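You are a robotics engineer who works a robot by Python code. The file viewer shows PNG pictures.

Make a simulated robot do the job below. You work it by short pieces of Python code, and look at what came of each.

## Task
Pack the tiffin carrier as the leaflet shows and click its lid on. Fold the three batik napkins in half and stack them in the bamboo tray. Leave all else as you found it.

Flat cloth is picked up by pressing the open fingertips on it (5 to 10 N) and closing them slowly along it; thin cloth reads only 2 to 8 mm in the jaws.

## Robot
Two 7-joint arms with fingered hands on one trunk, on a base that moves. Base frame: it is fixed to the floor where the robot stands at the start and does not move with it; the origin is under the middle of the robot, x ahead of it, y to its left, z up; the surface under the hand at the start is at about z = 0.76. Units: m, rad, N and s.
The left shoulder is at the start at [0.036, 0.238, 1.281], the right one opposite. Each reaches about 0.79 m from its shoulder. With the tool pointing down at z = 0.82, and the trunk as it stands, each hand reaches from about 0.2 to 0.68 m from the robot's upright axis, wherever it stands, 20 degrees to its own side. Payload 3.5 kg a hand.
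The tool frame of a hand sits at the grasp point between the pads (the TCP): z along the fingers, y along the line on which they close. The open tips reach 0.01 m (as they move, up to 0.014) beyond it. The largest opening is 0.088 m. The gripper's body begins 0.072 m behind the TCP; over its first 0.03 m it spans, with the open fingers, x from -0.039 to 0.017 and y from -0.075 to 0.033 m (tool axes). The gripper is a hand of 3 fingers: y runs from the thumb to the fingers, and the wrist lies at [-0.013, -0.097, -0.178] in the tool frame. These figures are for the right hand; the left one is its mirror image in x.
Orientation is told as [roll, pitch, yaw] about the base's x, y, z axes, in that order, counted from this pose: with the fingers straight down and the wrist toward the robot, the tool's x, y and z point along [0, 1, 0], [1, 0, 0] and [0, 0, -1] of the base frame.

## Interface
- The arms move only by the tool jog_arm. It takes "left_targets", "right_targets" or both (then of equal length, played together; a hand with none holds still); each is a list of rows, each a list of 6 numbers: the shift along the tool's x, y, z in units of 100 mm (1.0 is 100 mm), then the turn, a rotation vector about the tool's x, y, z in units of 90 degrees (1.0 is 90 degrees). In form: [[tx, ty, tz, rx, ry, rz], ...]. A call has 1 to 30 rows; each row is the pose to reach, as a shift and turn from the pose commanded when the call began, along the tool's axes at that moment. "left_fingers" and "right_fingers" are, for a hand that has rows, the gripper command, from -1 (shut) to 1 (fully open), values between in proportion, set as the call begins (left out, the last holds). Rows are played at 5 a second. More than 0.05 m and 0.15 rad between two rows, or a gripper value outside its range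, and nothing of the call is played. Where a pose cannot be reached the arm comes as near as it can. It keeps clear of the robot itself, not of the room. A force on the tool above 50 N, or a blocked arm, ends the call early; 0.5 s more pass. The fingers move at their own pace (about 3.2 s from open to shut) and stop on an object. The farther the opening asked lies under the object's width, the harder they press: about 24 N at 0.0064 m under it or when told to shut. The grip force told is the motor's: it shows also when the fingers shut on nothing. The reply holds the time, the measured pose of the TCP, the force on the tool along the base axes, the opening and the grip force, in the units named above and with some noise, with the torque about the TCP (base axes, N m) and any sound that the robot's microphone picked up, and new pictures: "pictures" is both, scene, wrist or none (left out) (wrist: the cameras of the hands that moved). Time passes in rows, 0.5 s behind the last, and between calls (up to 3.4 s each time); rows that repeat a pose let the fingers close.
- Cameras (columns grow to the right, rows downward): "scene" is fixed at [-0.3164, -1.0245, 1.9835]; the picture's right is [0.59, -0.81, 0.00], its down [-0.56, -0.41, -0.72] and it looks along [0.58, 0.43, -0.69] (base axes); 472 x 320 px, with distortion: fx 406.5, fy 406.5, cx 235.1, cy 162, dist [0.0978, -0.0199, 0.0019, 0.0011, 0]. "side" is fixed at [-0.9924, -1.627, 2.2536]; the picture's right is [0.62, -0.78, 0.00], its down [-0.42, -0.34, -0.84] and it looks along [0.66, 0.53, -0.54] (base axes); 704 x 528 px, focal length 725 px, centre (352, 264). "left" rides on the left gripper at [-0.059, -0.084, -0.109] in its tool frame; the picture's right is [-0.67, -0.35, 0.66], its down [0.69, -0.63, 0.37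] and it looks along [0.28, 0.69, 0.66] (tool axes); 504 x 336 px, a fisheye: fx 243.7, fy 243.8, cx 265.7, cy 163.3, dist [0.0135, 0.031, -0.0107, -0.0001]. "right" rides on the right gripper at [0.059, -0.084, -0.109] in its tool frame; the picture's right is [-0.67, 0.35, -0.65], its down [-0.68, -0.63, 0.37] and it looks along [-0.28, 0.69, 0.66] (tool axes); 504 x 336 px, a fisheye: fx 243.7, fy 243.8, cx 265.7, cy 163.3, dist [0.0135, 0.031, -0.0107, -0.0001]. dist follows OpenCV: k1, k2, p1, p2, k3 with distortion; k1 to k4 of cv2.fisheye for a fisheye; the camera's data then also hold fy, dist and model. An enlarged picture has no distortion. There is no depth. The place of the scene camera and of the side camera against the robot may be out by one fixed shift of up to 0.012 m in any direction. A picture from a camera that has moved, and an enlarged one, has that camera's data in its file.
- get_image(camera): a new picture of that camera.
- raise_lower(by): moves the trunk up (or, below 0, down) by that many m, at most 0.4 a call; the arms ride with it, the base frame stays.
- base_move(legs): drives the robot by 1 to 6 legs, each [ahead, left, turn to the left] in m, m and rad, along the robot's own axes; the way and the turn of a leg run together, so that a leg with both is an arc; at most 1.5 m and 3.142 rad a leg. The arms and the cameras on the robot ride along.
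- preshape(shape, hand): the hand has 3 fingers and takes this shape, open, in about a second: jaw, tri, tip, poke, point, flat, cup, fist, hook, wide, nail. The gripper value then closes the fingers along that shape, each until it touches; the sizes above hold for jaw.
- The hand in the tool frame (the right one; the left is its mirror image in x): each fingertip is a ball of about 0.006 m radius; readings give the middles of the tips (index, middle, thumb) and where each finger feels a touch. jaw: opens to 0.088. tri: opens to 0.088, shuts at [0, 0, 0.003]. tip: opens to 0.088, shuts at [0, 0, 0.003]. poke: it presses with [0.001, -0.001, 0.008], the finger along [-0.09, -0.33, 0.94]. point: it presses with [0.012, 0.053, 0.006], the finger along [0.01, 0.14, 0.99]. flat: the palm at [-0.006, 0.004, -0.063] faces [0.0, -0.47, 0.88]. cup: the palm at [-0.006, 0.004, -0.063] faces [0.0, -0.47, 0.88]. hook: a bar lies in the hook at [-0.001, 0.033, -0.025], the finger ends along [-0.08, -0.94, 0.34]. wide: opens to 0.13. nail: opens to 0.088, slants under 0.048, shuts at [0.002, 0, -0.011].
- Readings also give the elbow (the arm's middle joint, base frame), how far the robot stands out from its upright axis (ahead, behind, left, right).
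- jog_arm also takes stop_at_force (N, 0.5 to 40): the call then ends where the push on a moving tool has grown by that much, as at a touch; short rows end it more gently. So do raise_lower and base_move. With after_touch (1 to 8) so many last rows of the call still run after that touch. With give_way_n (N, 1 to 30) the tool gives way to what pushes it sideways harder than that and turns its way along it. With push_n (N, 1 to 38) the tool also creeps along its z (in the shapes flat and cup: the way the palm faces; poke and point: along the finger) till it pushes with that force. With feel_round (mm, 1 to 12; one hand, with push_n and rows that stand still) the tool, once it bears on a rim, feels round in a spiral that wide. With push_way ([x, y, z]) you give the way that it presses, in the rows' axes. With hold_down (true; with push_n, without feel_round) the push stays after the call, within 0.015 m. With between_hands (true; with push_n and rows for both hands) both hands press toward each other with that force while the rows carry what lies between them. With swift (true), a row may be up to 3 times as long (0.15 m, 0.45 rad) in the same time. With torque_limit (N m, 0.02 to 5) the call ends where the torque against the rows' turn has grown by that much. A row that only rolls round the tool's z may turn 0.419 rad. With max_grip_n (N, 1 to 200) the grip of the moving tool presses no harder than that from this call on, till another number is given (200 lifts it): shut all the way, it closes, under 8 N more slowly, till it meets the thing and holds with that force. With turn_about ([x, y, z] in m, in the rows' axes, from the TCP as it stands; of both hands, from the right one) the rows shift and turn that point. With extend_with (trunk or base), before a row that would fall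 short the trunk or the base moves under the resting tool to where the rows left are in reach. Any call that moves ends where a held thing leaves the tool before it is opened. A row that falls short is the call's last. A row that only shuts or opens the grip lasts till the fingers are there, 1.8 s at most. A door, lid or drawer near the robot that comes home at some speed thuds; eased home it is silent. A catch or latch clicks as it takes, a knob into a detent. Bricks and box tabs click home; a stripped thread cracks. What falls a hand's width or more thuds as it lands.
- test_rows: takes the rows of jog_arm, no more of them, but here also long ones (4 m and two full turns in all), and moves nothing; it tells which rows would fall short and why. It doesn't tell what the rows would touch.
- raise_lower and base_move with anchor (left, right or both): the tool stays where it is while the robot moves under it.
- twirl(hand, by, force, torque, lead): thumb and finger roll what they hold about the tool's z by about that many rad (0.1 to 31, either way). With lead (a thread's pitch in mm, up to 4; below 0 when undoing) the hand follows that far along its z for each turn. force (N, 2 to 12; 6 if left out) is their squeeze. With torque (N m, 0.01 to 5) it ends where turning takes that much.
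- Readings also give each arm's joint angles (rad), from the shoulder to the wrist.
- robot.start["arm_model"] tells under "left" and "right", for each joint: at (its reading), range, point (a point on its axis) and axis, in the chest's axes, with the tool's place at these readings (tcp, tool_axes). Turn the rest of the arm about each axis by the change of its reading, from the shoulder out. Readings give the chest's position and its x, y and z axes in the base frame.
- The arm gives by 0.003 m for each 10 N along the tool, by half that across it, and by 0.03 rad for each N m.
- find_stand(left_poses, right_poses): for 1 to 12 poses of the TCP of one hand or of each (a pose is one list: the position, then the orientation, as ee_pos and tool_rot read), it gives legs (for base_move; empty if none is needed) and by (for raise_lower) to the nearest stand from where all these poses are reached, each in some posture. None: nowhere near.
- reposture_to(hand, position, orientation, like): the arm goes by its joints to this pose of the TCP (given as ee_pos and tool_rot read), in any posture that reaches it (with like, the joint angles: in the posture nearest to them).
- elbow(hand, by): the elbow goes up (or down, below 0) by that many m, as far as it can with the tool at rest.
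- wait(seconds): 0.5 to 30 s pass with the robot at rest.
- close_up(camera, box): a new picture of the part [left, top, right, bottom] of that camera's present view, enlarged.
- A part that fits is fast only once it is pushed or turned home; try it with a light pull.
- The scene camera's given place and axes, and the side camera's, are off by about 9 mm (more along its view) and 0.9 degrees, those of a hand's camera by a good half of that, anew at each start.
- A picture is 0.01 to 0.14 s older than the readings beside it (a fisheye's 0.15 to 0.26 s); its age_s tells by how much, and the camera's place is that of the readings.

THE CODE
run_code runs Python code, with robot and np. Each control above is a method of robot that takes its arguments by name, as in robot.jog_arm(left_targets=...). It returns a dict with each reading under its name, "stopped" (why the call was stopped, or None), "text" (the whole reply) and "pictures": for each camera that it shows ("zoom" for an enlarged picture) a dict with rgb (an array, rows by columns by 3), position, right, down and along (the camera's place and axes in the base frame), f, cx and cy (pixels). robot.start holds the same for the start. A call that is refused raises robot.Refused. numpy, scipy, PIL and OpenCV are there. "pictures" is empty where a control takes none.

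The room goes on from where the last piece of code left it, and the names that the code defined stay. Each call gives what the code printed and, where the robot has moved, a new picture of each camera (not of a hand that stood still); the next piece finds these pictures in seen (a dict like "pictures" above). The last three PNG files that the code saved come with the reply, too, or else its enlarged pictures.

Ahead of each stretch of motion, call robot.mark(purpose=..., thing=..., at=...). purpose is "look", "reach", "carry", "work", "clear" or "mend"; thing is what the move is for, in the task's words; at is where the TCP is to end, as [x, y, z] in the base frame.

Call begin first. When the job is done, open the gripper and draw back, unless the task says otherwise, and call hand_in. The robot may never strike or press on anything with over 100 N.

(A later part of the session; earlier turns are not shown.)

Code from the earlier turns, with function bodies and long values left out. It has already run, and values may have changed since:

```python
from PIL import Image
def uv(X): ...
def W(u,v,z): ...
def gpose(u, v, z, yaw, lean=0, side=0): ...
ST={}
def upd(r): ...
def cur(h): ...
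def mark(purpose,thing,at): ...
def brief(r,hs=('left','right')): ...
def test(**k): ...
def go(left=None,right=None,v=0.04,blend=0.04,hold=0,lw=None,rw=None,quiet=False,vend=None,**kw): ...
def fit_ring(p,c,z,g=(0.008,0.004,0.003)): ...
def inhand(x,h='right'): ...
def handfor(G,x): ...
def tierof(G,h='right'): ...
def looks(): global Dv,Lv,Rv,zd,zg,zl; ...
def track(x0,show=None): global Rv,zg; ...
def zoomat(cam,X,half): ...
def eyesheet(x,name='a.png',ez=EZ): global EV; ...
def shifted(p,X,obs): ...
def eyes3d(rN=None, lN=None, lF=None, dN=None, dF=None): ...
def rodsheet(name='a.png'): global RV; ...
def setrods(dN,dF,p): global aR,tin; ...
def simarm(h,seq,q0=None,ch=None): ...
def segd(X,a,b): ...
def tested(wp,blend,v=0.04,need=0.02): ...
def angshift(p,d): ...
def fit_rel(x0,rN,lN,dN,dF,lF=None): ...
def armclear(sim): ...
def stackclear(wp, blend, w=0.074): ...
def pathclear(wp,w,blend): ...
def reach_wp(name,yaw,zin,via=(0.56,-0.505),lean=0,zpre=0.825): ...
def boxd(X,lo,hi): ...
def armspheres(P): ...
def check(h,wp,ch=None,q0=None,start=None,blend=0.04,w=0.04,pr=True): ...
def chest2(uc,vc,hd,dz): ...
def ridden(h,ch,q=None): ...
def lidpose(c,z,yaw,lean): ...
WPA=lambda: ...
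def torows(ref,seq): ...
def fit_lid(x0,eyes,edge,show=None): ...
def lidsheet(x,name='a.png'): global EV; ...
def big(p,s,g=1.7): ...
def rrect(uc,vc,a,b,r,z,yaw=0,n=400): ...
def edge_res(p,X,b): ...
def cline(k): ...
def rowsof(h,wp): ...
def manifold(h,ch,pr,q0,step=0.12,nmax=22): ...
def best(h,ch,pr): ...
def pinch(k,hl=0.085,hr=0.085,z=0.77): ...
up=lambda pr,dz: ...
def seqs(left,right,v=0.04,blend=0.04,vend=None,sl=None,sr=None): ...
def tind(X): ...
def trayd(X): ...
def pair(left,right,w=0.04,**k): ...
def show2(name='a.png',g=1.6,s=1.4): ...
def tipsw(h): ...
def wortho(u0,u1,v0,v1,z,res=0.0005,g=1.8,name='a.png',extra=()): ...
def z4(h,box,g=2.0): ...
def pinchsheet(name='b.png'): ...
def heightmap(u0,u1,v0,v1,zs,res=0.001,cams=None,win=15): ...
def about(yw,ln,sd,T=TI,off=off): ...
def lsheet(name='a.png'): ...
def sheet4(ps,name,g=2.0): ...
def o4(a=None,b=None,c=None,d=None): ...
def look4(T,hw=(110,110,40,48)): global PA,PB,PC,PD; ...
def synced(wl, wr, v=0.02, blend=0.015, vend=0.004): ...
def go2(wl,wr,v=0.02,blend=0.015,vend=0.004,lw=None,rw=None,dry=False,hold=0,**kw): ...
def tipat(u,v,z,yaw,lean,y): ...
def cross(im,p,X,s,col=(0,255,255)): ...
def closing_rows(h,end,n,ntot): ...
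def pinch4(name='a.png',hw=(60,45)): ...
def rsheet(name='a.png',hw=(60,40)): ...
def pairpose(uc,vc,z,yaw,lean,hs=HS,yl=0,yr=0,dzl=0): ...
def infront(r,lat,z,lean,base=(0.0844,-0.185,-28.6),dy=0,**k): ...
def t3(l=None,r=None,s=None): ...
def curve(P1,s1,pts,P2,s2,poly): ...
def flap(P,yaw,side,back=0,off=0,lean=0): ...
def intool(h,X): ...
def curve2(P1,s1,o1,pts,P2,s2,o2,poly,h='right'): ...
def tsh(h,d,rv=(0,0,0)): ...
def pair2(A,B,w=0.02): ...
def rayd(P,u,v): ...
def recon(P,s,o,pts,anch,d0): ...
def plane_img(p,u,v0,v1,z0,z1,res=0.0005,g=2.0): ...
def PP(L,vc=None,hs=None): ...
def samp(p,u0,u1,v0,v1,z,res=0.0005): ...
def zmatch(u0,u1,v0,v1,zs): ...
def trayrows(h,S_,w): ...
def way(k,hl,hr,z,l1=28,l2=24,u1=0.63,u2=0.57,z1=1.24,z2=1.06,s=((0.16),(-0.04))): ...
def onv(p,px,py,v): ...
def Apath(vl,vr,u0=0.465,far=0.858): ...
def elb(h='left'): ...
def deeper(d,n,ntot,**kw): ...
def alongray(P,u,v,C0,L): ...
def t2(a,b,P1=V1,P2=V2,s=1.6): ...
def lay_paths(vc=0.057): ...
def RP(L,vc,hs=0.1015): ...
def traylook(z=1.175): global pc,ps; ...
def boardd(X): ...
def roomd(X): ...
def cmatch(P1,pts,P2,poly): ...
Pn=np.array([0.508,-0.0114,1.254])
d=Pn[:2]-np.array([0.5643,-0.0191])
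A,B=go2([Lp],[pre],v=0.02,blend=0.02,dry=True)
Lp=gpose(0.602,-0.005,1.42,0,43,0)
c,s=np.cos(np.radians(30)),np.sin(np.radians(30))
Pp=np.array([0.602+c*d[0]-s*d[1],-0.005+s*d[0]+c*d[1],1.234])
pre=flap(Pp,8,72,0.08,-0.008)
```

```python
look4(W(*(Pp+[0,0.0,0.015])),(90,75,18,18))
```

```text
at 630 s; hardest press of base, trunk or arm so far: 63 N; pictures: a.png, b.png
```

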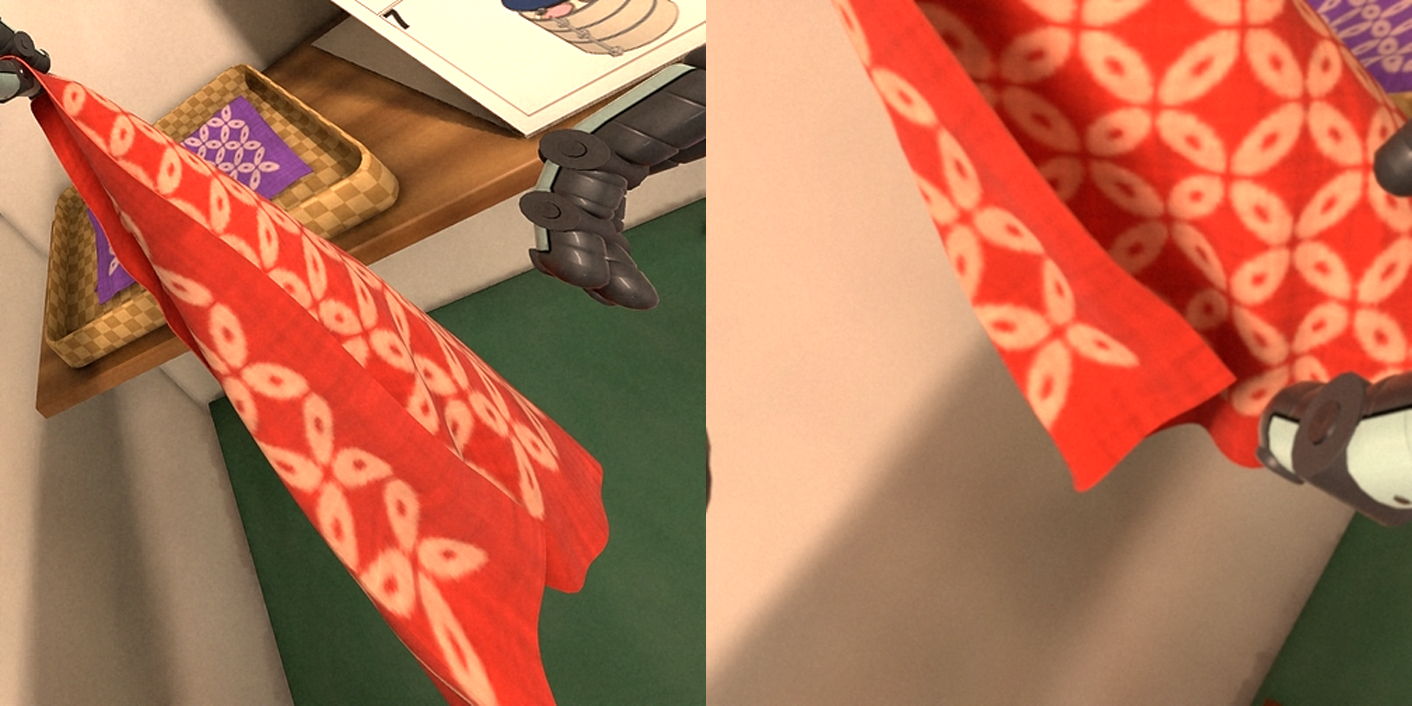

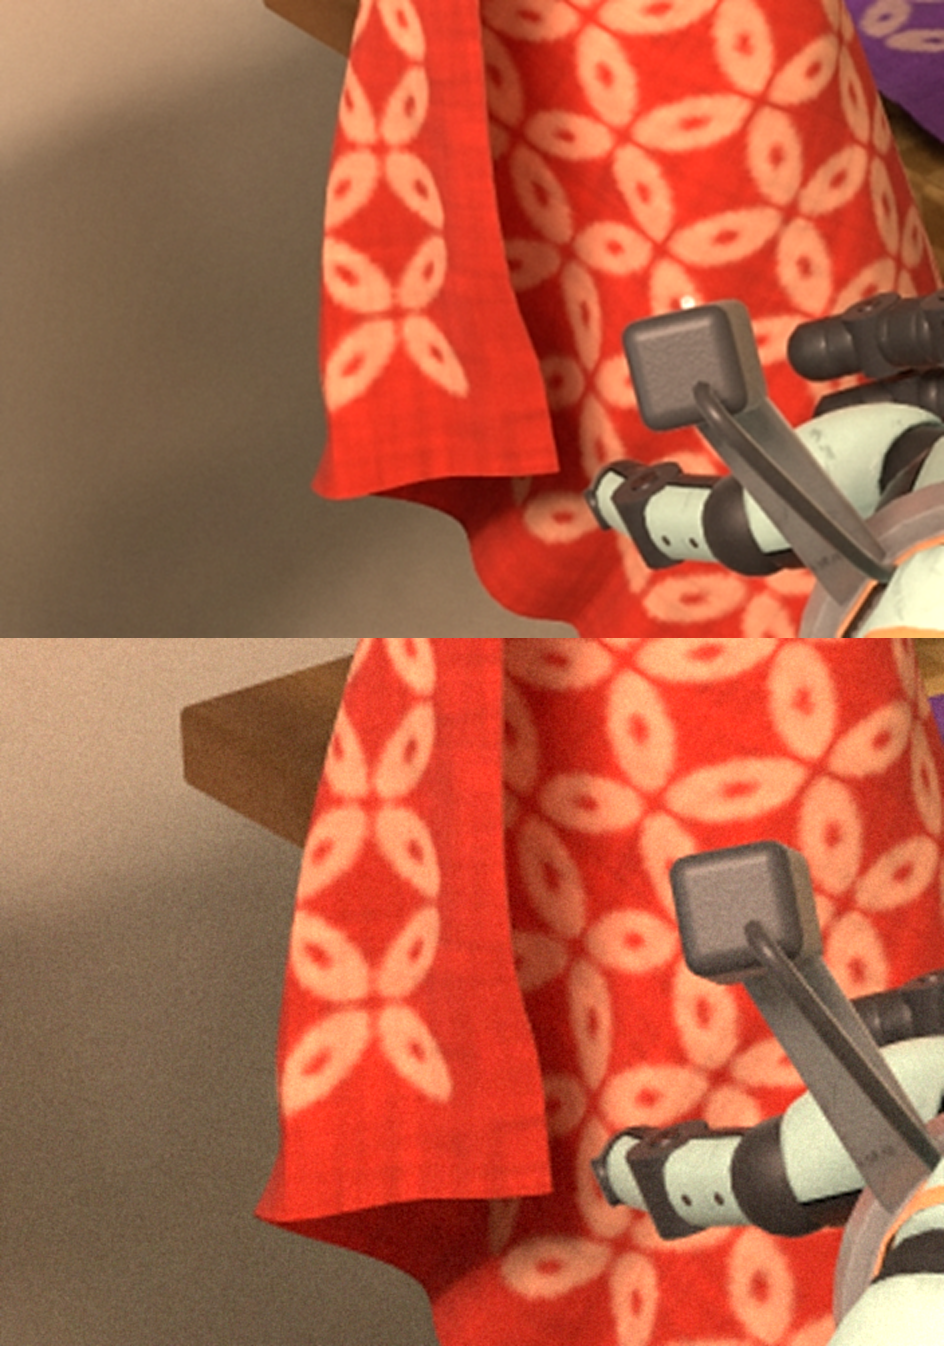

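```python
print('RT',o4(None,(1236,382),(559,470),(552,1193)))
print('petal tip',o4((487,555),(1139,364),(466,394),(450,1100)))
print('r1c1',o4((415,565),(1060,332),(398,312),(375,1003)))
print('r1c2',o4((328,470),(968,217),(378,148),(370,800)))
print('bulge',o4(None,(1078,491),(312,488),(256,1215)))
Rp=[(1168,220),(1230,295),(1290,352),(1087,155),(1158,105),(1228,175),(1290,245),(1355,303)]
Cp=[(575,250),(590,380),(660,247),(622,138),(520,130),(755,98),(788,215),(615,505)]
Dp=[(580,942),(595,1098),(685,938),(655,803),(527,803),(818,765),(850,905),(615,1250)]
for r_ in Rp:
    res=sorted(((max(e),i,X) for i in range(len(Cp)) for X,e in [o4(None,r_,Cp[i],Dp[i])]),key=lambda t:t[0])
    print(r_,[(round(e,4),i,X.round(3).tolist()) for e,i,X in res[:2]])
print(tipsw('right'), o4(None,(1290,432),(612,495),(622,1165)))
```

```text
RT (array([ 0.5606, -0.03  ,  1.213 ]), [0.0004, 0.0007, 0.0004])
petal tip (array([ 0.5496, -0.0189,  1.2299]), [0.0008, 0.0012, 0.0012, 0.0006])
r1c1 (array([ 0.5464, -0.0026,  1.242 ]), [0.0004, 0.0015, 0.0009, 0.0003])
r1c2 (array([ 0.5475, -0.0037,  1.2779]), [0.0007, 0.0016, 0.0017, 0.0006])
bulge (array([0.5292, 0.0109, 1.203 ]), [0.0005, 0.0005, 0.0005])
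(1168, 220) [(0.0008, 0, [0.579, -0.015, 1.248]), (0.0058, 2, [0.541, -0.098, 1.293])]
(1230, 295) [(0.0016, 1, [0.583, -0.012, 1.216]), (0.0107, 2, [0.511, -0.144, 1.318])]
(1290, 352) [(0.0028, 7, [0.59, -0.005, 1.183]), (0.0081, 1, [0.539, -0.083, 1.258])]
(1087, 155) [(0.0015, 4, [0.578, -0.004, 1.269]), (0.0076, 2, [0.511, -0.143, 1.322])]
(1158, 105) [(0.0018, 3, [0.58, -0.038, 1.28]), (0.0079, 2, [0.523, -0.129, 1.314])]
(1228, 175) [(0.0017, 2, [0.582, -0.042, 1.258]), (0.0125, 0, [0.571, -0.039, 1.26])]
(1290, 245) [(0.0096, 2, [0.526, -0.127, 1.306]), (0.0142, 1, [0.569, -0.044, 1.236])]
(1355, 303) [(0.0122, 2, [0.482, -0.19, 1.347]), (0.0128, 0, [0.465, -0.199, 1.357])]
[[ 0.5782 -0.0967  1.2621]
 [ 0.579  -0.1025  1.2497]
 [ 0.5255 -0.1066  1.2574]] (array([ 0.529 , -0.0974,  1.2526]), [0.0007, 0.0012, 0.0008])
at 630 s; hardest press of base, trunk or arm so far: 63 N; pictures: none, as the robot has not moved
```

```python
e=flap(np.array([0.545,-0.0205,1.2335]),12,75,0,0); m=flap(np.array([0.5415,-0.0205,1.2335]),10,74,0.035,0)
test(right=[m,e]); check('right',[m,e],w=0.04,blend=0.01)
mark('mend','red batik napkin',e[0])
go(right=[m,e],v=0.014,blend=0.012,vend=0.003)
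print(tipsw('right'))
look4(W(0.548,-0.022,1.24),(70,75,18,18))
```

```text
6 rows; every row is in reach
right fingertips at the last pose, as now bent (base frame): [[0.554, -0.131, 1.239], [0.554, -0.136, 1.225], [0.501, -0.134, 1.234]]
right arm {} hand {} err 0.0002 margin 0.37(j4) |q6|min 0.54 q [ 1.19  0.75 -1.02  2.03  0.86 -0.58  2.27] elbow [ 0.42 -0.49  1.22]
t 632.5 stopped: None
  right [ 0.5452 -0.0236  1.235 ] yaw,lean,side [12.  -0.2 75.3] F [ 0.9 -0.1 -0.1] T [-0.07 -0.33 -0.04] open 0.0398 grip 0.0 elbow [ 0.42 -0.49  1.22] q [ 1.18  0.74 -1.    2.03  0.87 -0.6   2.27]
  > right joints allow a turn about the tool's z of: [1.92, -6.283]
  > hardest press of base, trunk or arm so far: 63 N
  > stops so far: 1
[[ 0.5697 -0.0131  1.2383]
 [ 0.5707 -0.018   1.2256]
 [ 0.5178 -0.0266  1.2337]]
at 633 s; hardest press of base, trunk or arm so far: 63 N; pictures: scene, right, side, a.png, b.png
```

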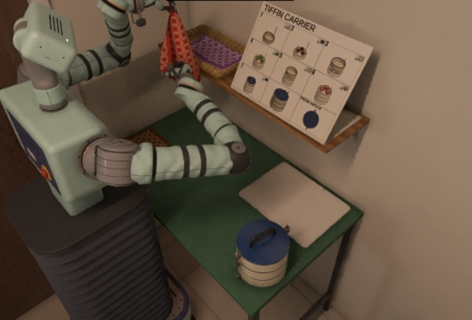

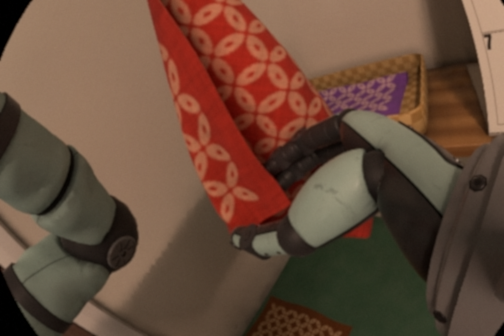

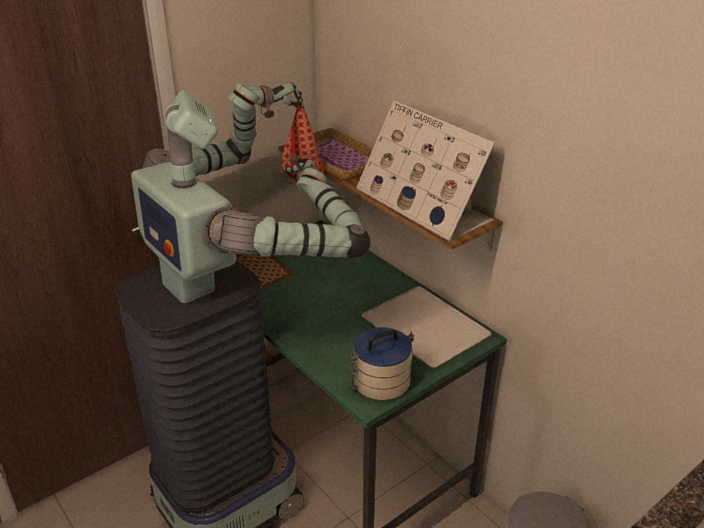

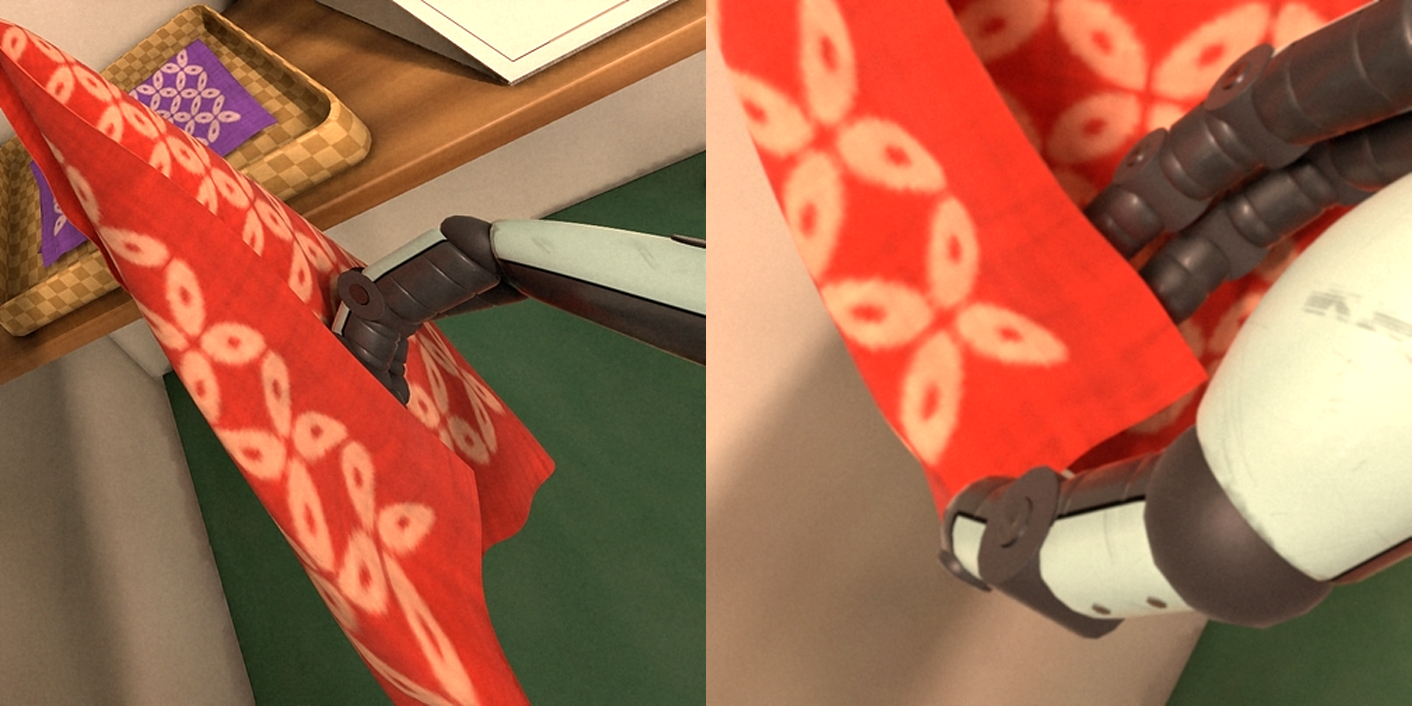

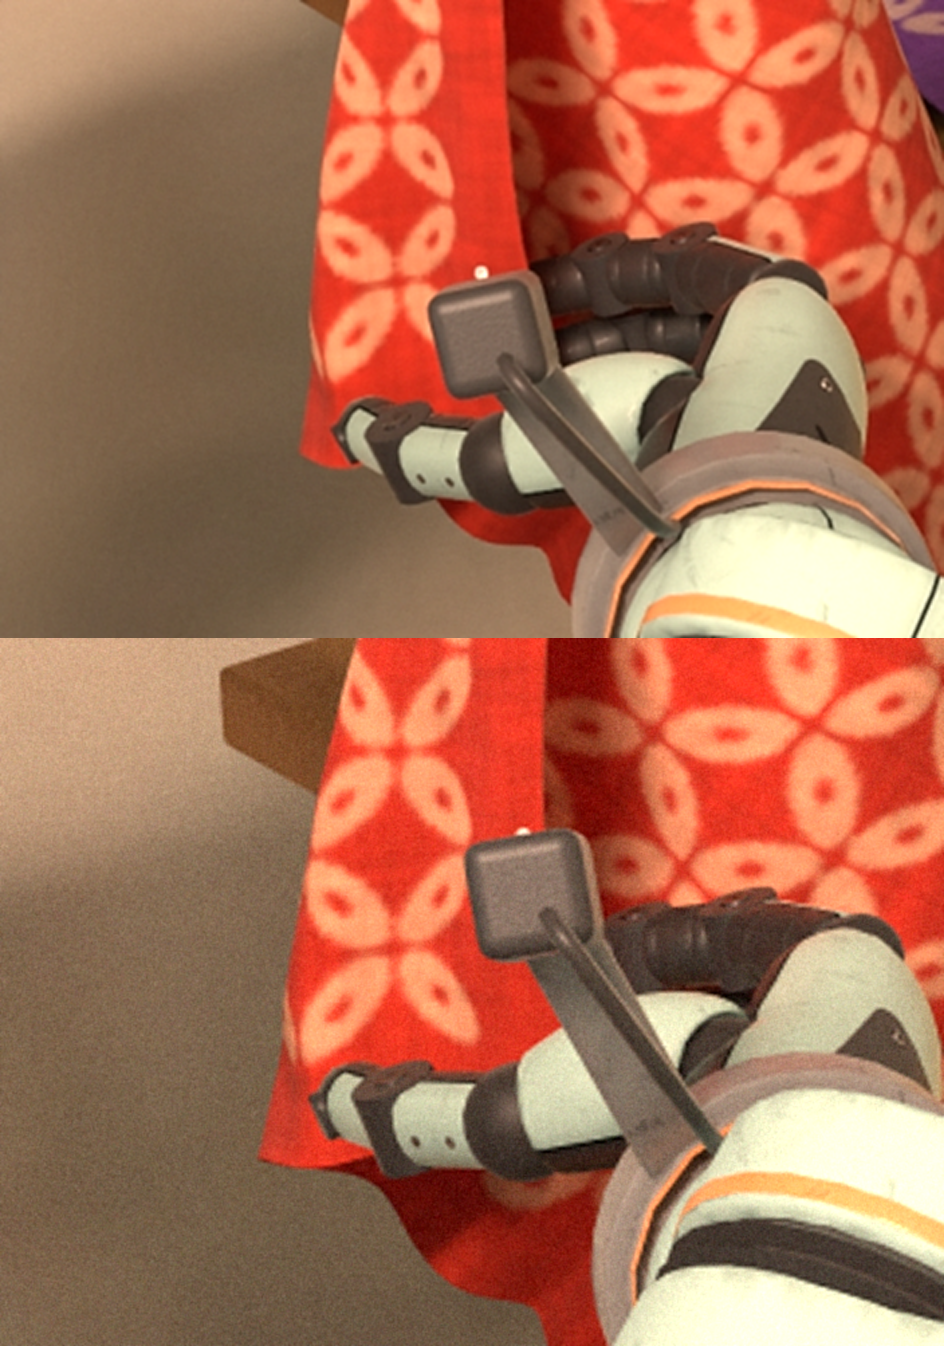

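```python
Xp,e_=o4((435,512),(1068,357),None,(478,1042)); print(Xp,e_)
p,R=cur('right'); print('in tool',(R.T@(W(*(Xp-[0.003,0.003,-0.003]))-p)).round(4))
X1,e_=o4((378,532),(945,315),(400,282),(393,947)); print(X1,e_,(R.T@(W(*(X1-[0.003,0.003,-0.003]))-p)).round(4))
```

```text
[ 0.5513 -0.0156  1.2325] [0.0029, 0.0012, 0.0021]
in tool [0.0016 0.004  0.0039]
[ 0.5442 -0.0029  1.2463] [0.003, 0.0011, 0.0018, 0.002] [ 0.0184 -0.0003  0.0139]
at 633 s; hardest press of base, trunk or arm so far: 63 N; pictures: none, as the robot has not moved
```

```python
e=tsh('right',[0.002,0.003,0.002])
mark('mend','red batik napkin',e[0])
r=upd(robot.jog_arm(right_targets=torows(cur('right'),closing_rows('right',e,4,8)),right_fingers=-1,max_grip_n=12)); brief(r,['right'])
look4(W(0.548,-0.022,1.24),(70,75,18,18))
```

```text
t 635.1 stopped: None
  right [ 0.5483 -0.0209  1.2367] yaw,lean,side [12.1 -0.1 75.3] F [0.4 1.3 0. ] T [-0.06 -0.25 -0.24] open 0.0 grip 6.7 elbow [ 0.42 -0.49  1.22] q [ 1.2   0.74 -1.01  2.02  0.87 -0.59  2.26]
  > left_mean force: [0.36, 0.29, -0.39]
  > right_mean force: [1.26, 1.18, 0.09]
  > right joints allow a turn about the tool's z of: [1.92, -6.283]
  > hardest press of base, trunk or arm so far: 63 N
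  > stops so far: 1
at 637 s; hardest press of base, trunk or arm so far: 63 N; pictures: scene, right, side, a.png, b.png
```

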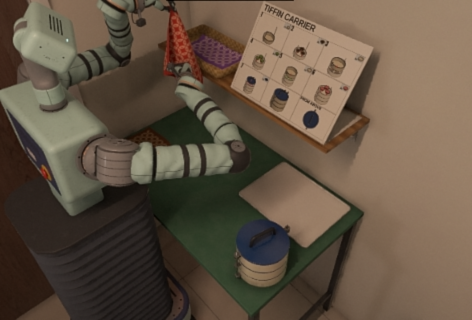

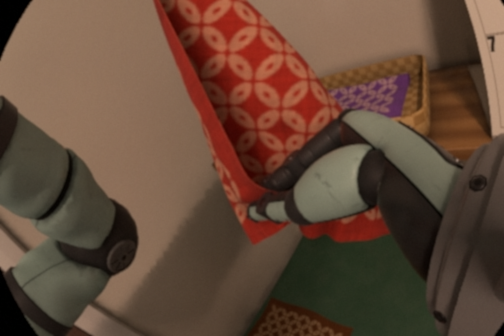

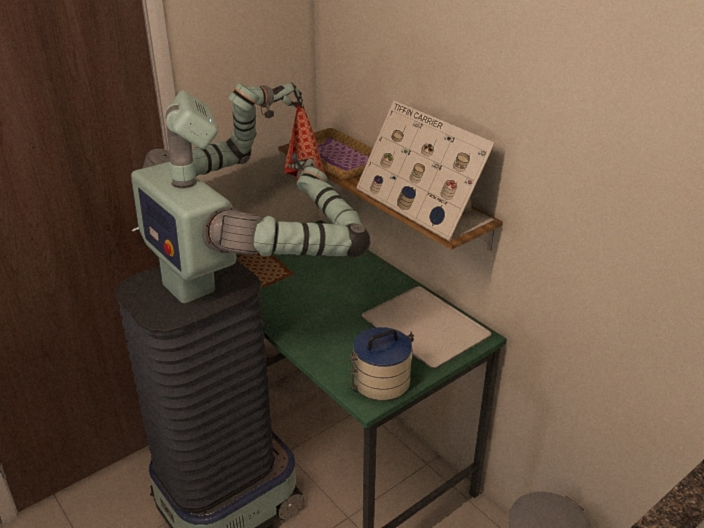

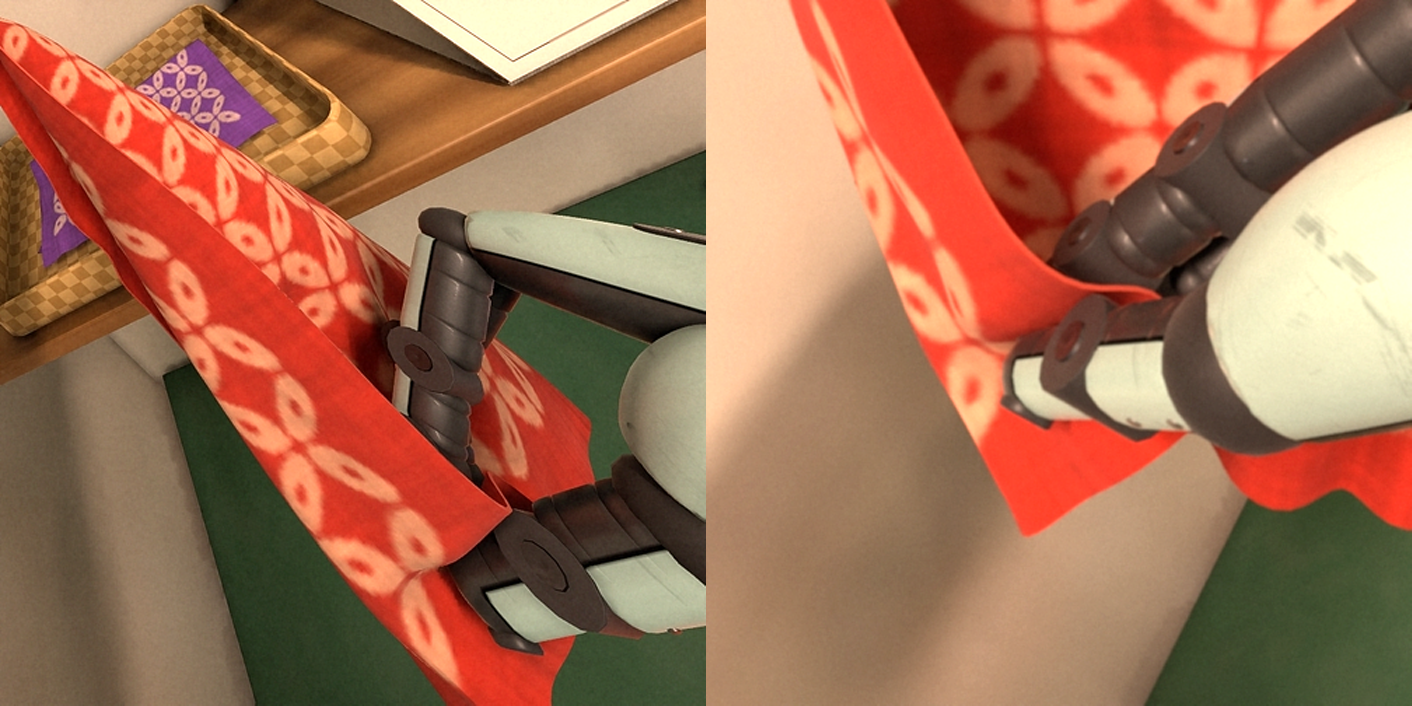

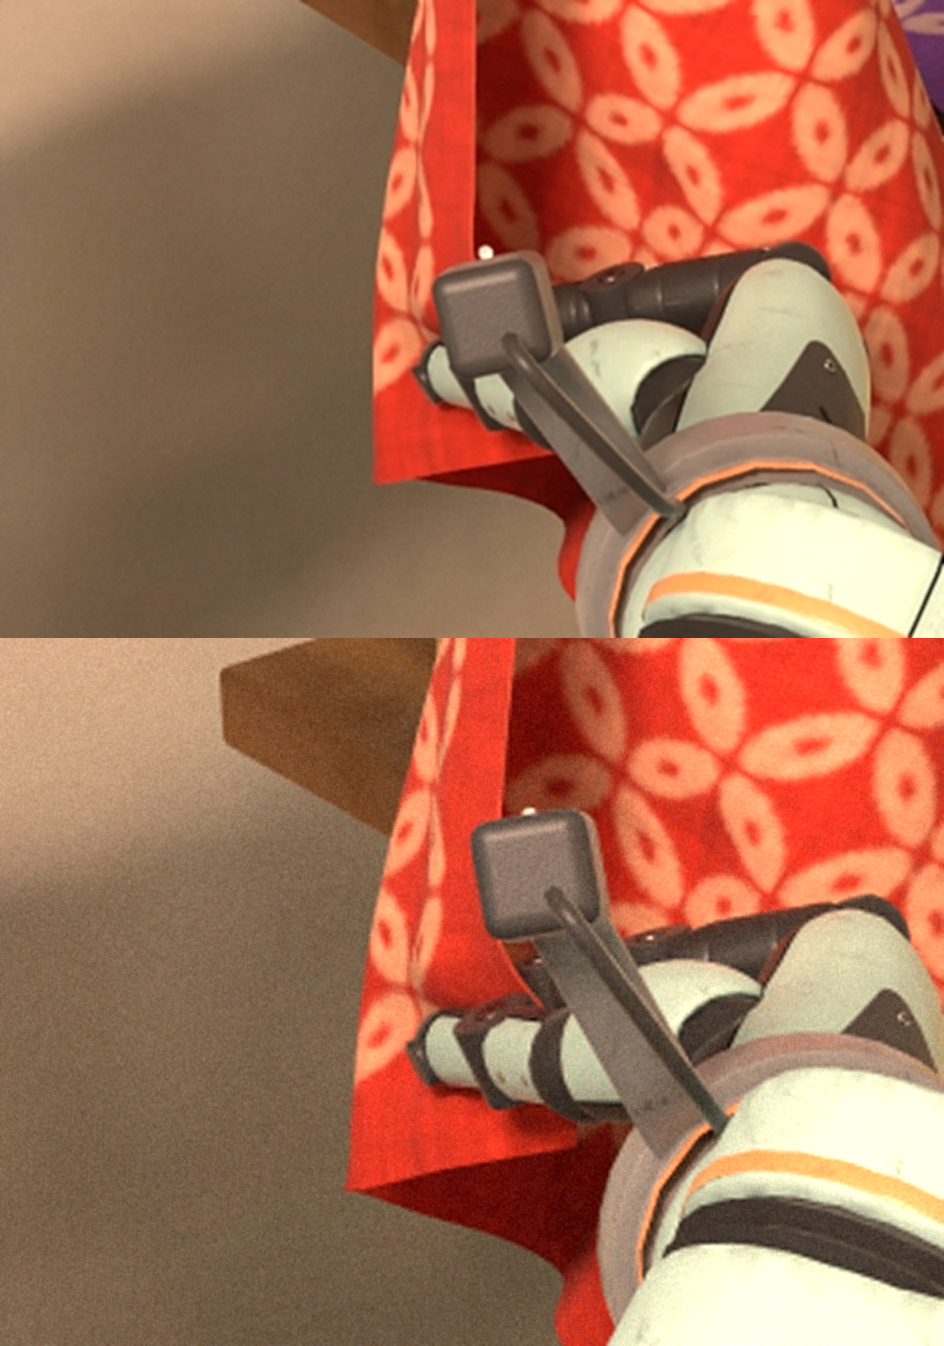

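```python
Ls=[(0.603,0.015,1.428,42),(0.610,0.055,1.44,42),(0.628,0.11,1.45,41),(0.655,0.146,1.452,40)]
Rs=[(-0.04,-0.092,-0.162,8,10,55),(-0.02,-0.164,-0.094,4,25,28),(0,-0.192,-0.008,0,39,5),(0,-0.194,0,0,40,0)]
a=[gpose(u,v,z,0,ln) for u,v,z,ln in Ls]
b=[gpose(l[0]+r_[0],l[1]+r_[1],l[2]+r_[2],*r_[3:]) for l,r_ in zip(Ls,Rs)]
check('left',a,w=0.01,blend=0.02); check('right',b,w=0.01,blend=0.02)
A,B=go2(a,b,v=0.026,blend=0.02,dry=True); pair2(A,B,0.01)
```

```text
left arm {'lwall': 0.028, 'frame': 0.032} hand {} err 0.0 margin 0.25(j6) |q6|min 2.20 q [ 1.25  0.69  0.09  1.89  1.23 -2.2   1.12] elbow [0.43 0.24 1.25]
right arm {} hand {} err 0.0001 margin 0.39(j4) |q6|min 0.59 q [ 2.22  0.53 -1.36  1.44  1.41 -1.72  1.98] elbow [ 0.4  -0.34  1.49]
23 rows; span 0.183 0.194
every row is in reach
hand gap [0.103 0.101 0.1   0.1   0.101 0.1   0.096 0.092 0.089 0.087 0.086 0.084 0.079 0.071 0.063 0.056 0.05  0.046 0.042 0.04  0.038 0.037 0.036]
at 637 s; hardest press of base, trunk or arm so far: 63 N; pictures: scene, side
```

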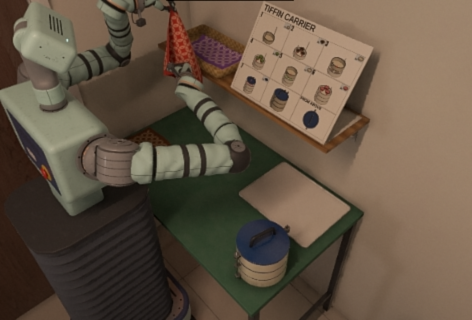

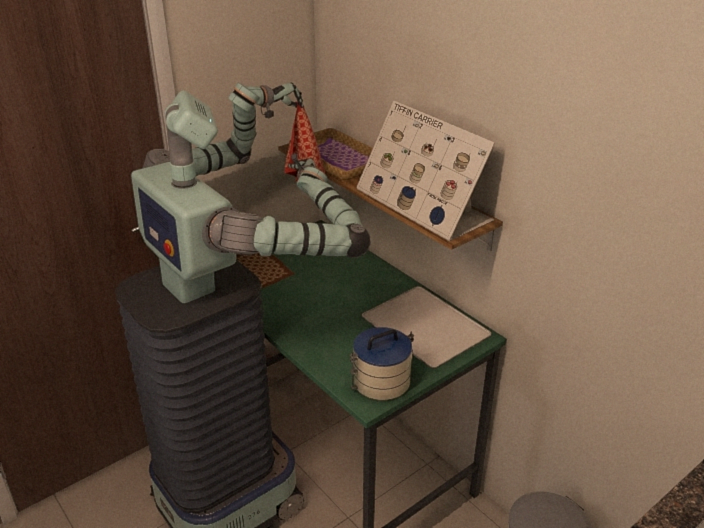

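```python
mark('carry','red batik napkin',cur('left')[0])
r=upd(robot.elbow(hand='left',by=-0.04)); elb('left'); print(ST['left_joint angles'],ST['right_grasp_force'])
Rs=[(-0.04,-0.092,-0.162,8,10,55),(-0.02,-0.164,-0.094,4,25,30),(0,-0.192,-0.008,0,39,9),(0,-0.194,0,0,40,5)]
b=[gpose(l[0]+r_[0],l[1]+r_[1],l[2]+r_[2],*r_[3:]) for l,r_ in zip(Ls,Rs)]
q,A_,H_,err=check('left',a,w=0.01,blend=0.02); check('right',b,w=0.01,blend=0.02)
assert min(A_['lwall'],A_['frame'],A_['handle'])>0.035
mark('carry','red batik napkin',a[-1][0])
go2(a,b,v=0.026,blend=0.02)
elb('left')
```

```text
left elbow [0.453 0.091 1.213] {}
[1.29, 0.169, -0.052, 2.138, 0.993, -2.642, 1.388] 11.7
left arm {'frame': 0.077} hand {} err 0.0 margin 0.19(j6) |q6|min 2.32 q [ 1.28  0.48  0.24  1.89  1.12 -2.32  0.99] elbow [0.45 0.19 1.24]
right arm {} hand {} err 0.0001 margin 0.39(j4) |q6|min 0.59 q [ 2.18  0.57 -1.33  1.49  1.36 -1.65  1.99] elbow [ 0.4  -0.35  1.48]
t 644.3 stopped: None
  left [0.6547 0.1456 1.4514] yaw,lean,side [ 0.5 40.2 -0.2] F [ 0.   0.9 -1.7] T [-0.08 -0.34 -0.17] open 0.0 grip 11.5 elbow [0.45 0.2  1.24] q [ 1.28  0.51  0.22  1.9   1.14 -2.32  1.02]
  right [ 0.6544 -0.0471  1.452 ] yaw,lean,side [ 0.3 40.   4.9] F [-0.3  0.1 -1.1] T [-0.09 -0.13 -0.17] open 0.0 grip 12.3 elbow [ 0.4  -0.35  1.48] q [ 2.2   0.57 -1.34  1.49  1.37 -1.64  1.99]
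  > left joints allow a turn about the tool's z of: [2.094, -1.222]
  > right joints allow a turn about the tool's z of: [1.047, -2.094]
  > hardest press of base, trunk or arm so far: 63 N
  > stops so far: 1
left elbow [0.449 0.198 1.241] {'lwall': 0.073, 'frame': 0.07}
at 644 s; hardest press of base, trunk or arm so far: 63 N; pictures: scene, right, left, side
```

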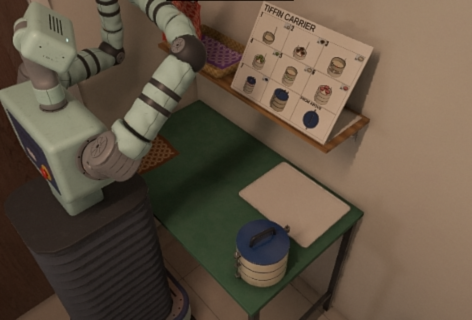

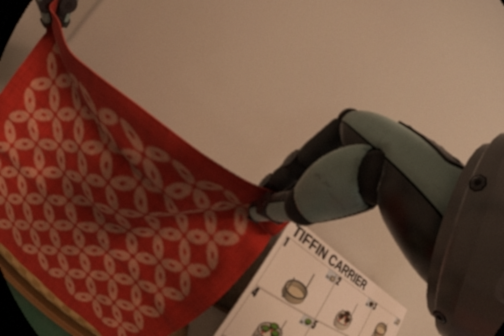

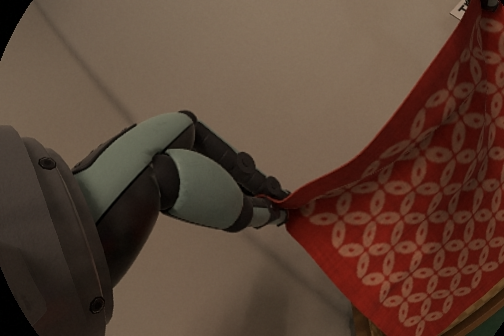

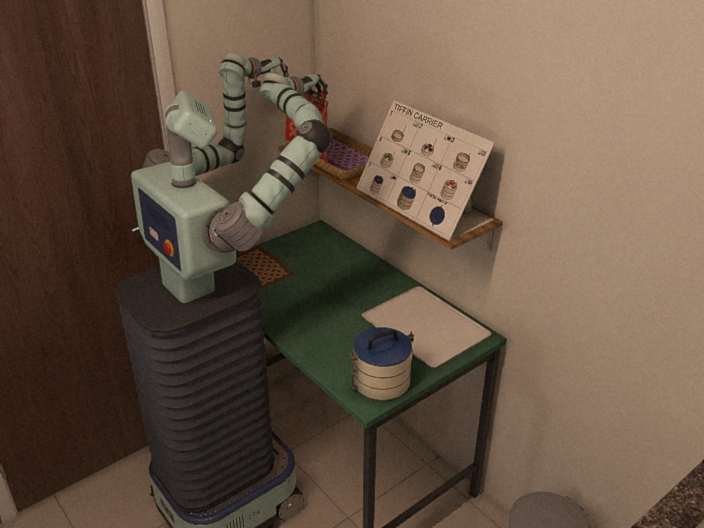

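```python
look4(W(0.66,0.05,1.33),(150,150,55,50))
```

```text
at 644 s; hardest press of base, trunk or arm so far: 63 N; pictures: a.png, b.png
```

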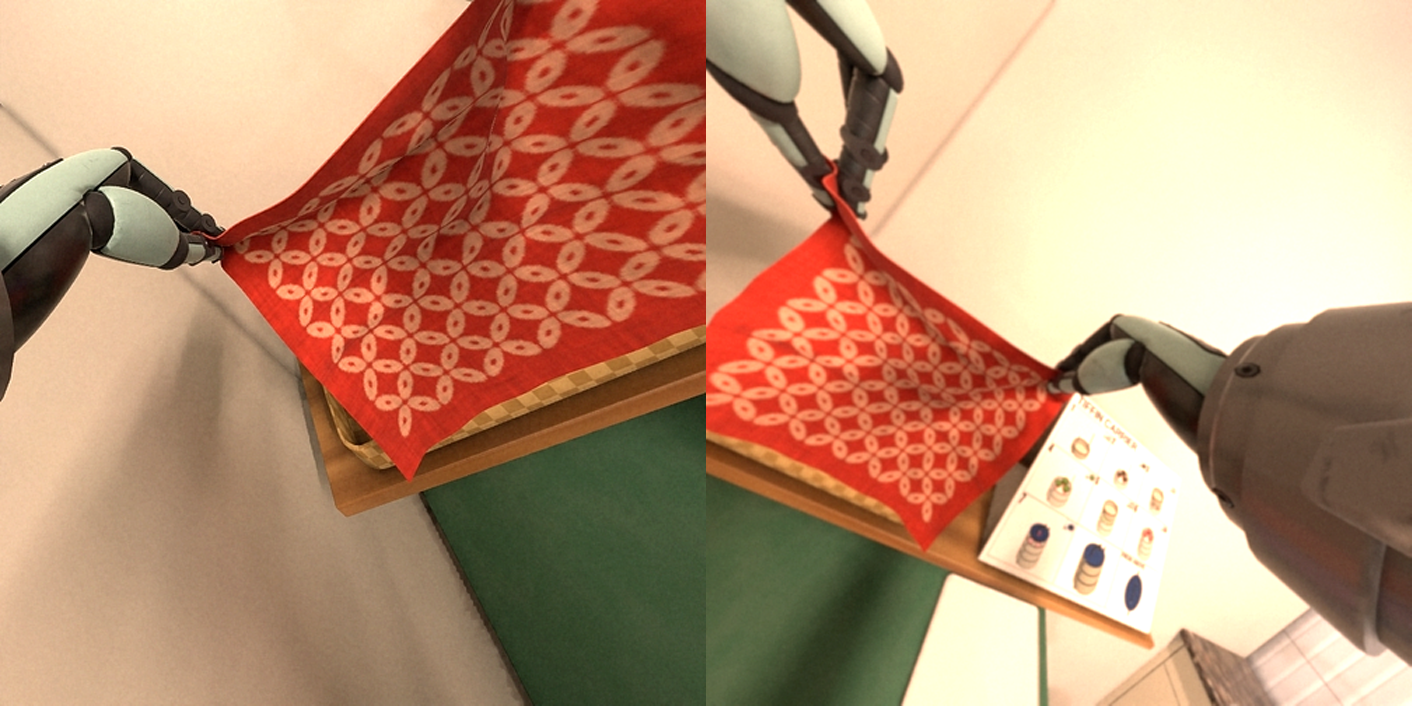

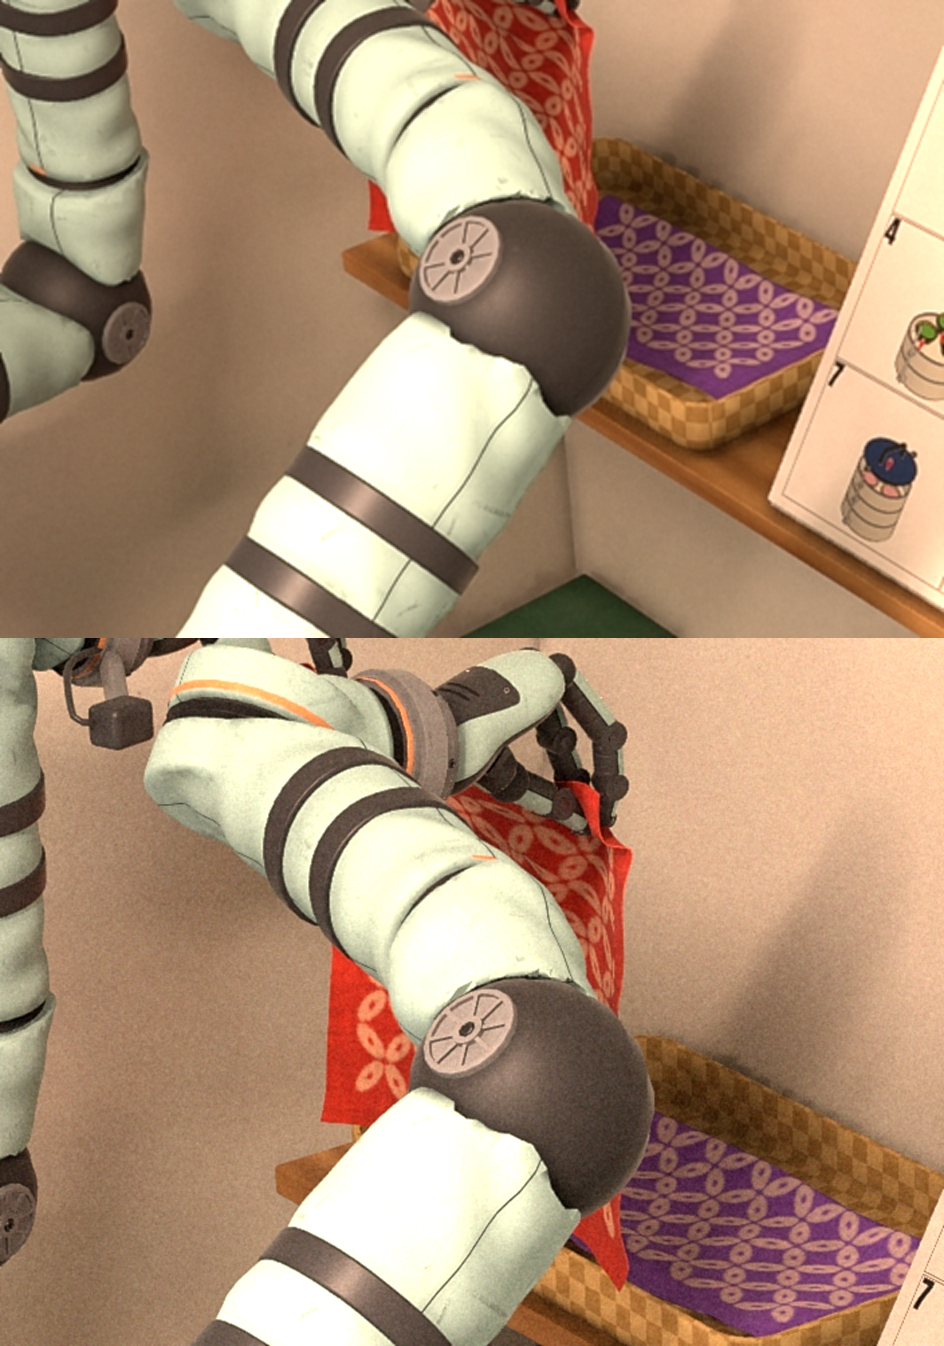

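```python
print('BL',o4((409,480),None,(370,231),(322,1122)))
print('BR',o4(None,(925,551),None,(620,1291)))
PA=zoomat('left',[W(0.655,0.135,1.44)],45); PB=zoomat('right',[W(0.655,-0.04,1.44)],50)
PA2=zoomat('right',[W(0.655,0.135,1.43)],35); PB2=zoomat('left',[W(0.655,-0.04,1.43)],45)
Image.fromarray(np.vstack([np.hstack([big(PA,1.2,2.2),big(PB,1.2,2.2)]),np.hstack([big(PA2,1.2,2.2),big(PB2,1.2,2.2)])])).save('a.png')
```

```text
BL (array([0.6527, 0.1722, 1.226 ]), [0.0006, 0.001, 0.0007])
BR (array([ 0.6521, -0.0711,  1.2268]), [0.0014, 0.0014])
at 644 s; hardest press of base, trunk or arm so far: 63 N; pictures: a.png
```

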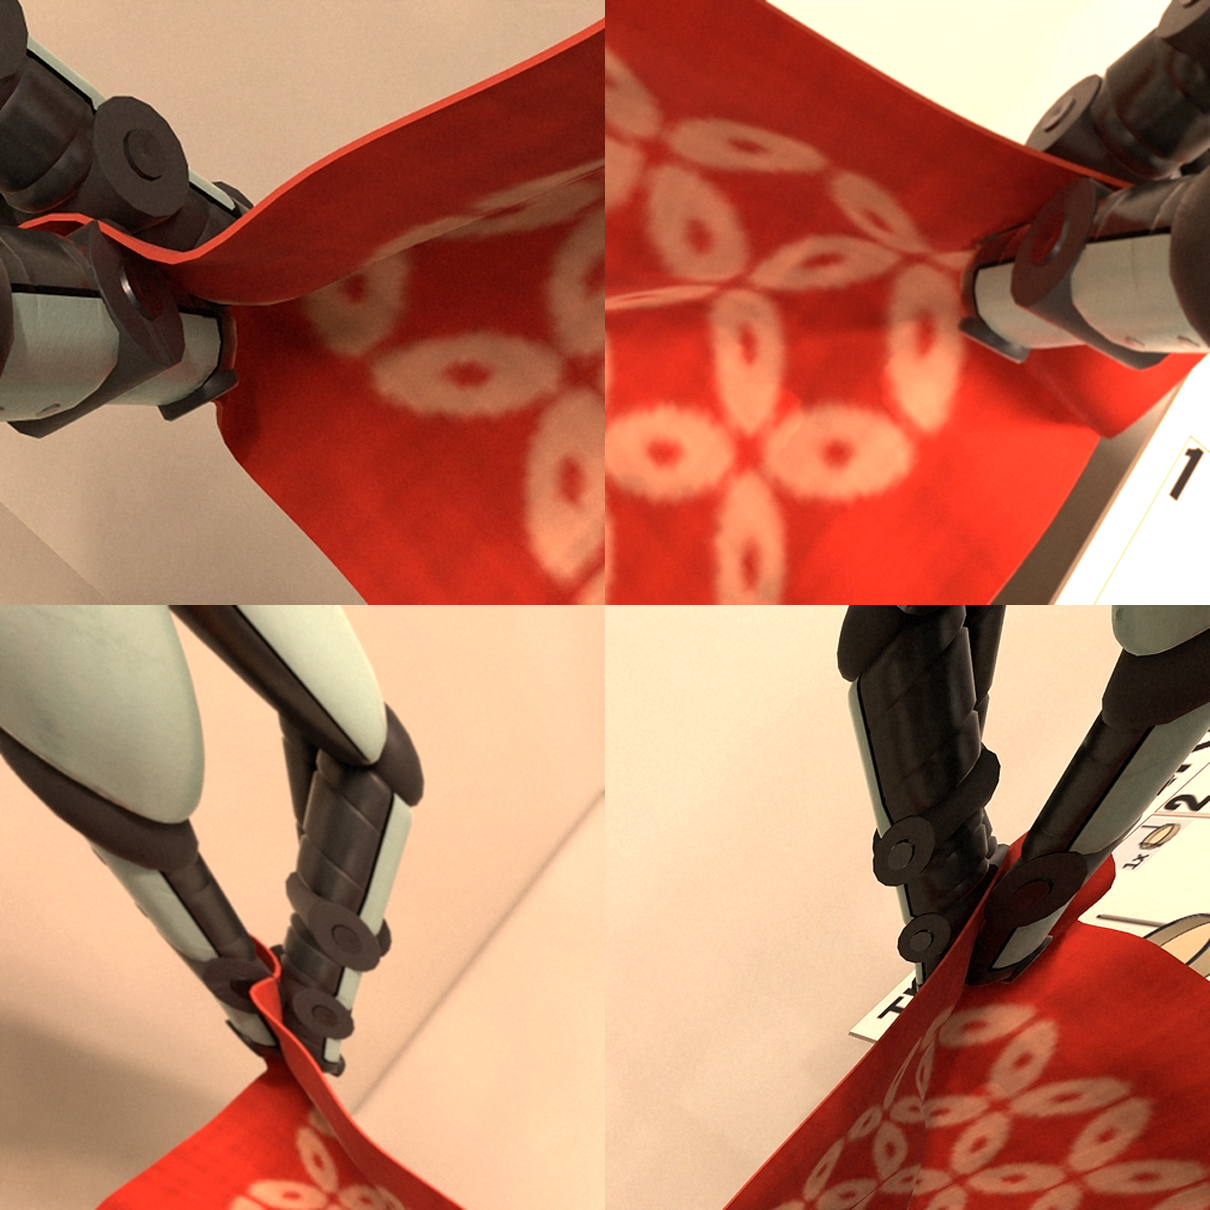

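```python
def NP(L,vl=0.158,vr=-0.044,sd=6):
    return [gpose(u,vl,z,0,ln) for u,z,ln in L],[gpose(u,vr,z,0,ln,sd) for u,z,ln in L]
a,b=NP([(0.668,1.412,40),(0.72,1.394,40),(0.835,1.336,42),(0.864,1.311,42)],sd=8)
q,A_,H_,err=check('left',a,w=0.01,blend=0.015); check('right',b,w=0.01,blend=0.015)
A,B=go2(a,b,v=0.016,blend=0.015,dry=True)
```

```text
left arm {'lwall': 0.058, 'frame': 0.055} hand {'bwall': 0.027} err 0.0001 margin 0.57(j6) |q6|min 1.08 q [ 1.18  0.5  -0.01  1.15  0.59 -1.08  0.46] elbow [0.44 0.2  1.21]
right arm {} hand {'bwall': 0.026} err 0.0002 margin 0.30(j4) |q6|min 0.69 q [ 1.88  0.05 -1.47  0.33  0.95 -0.69  1.41] elbow [ 0.43 -0.23  1.34]
19 rows; span 0.194 0.202
every row is in reach
at 644 s; hardest press of base, trunk or arm so far: 63 N; pictures: scene, side
```

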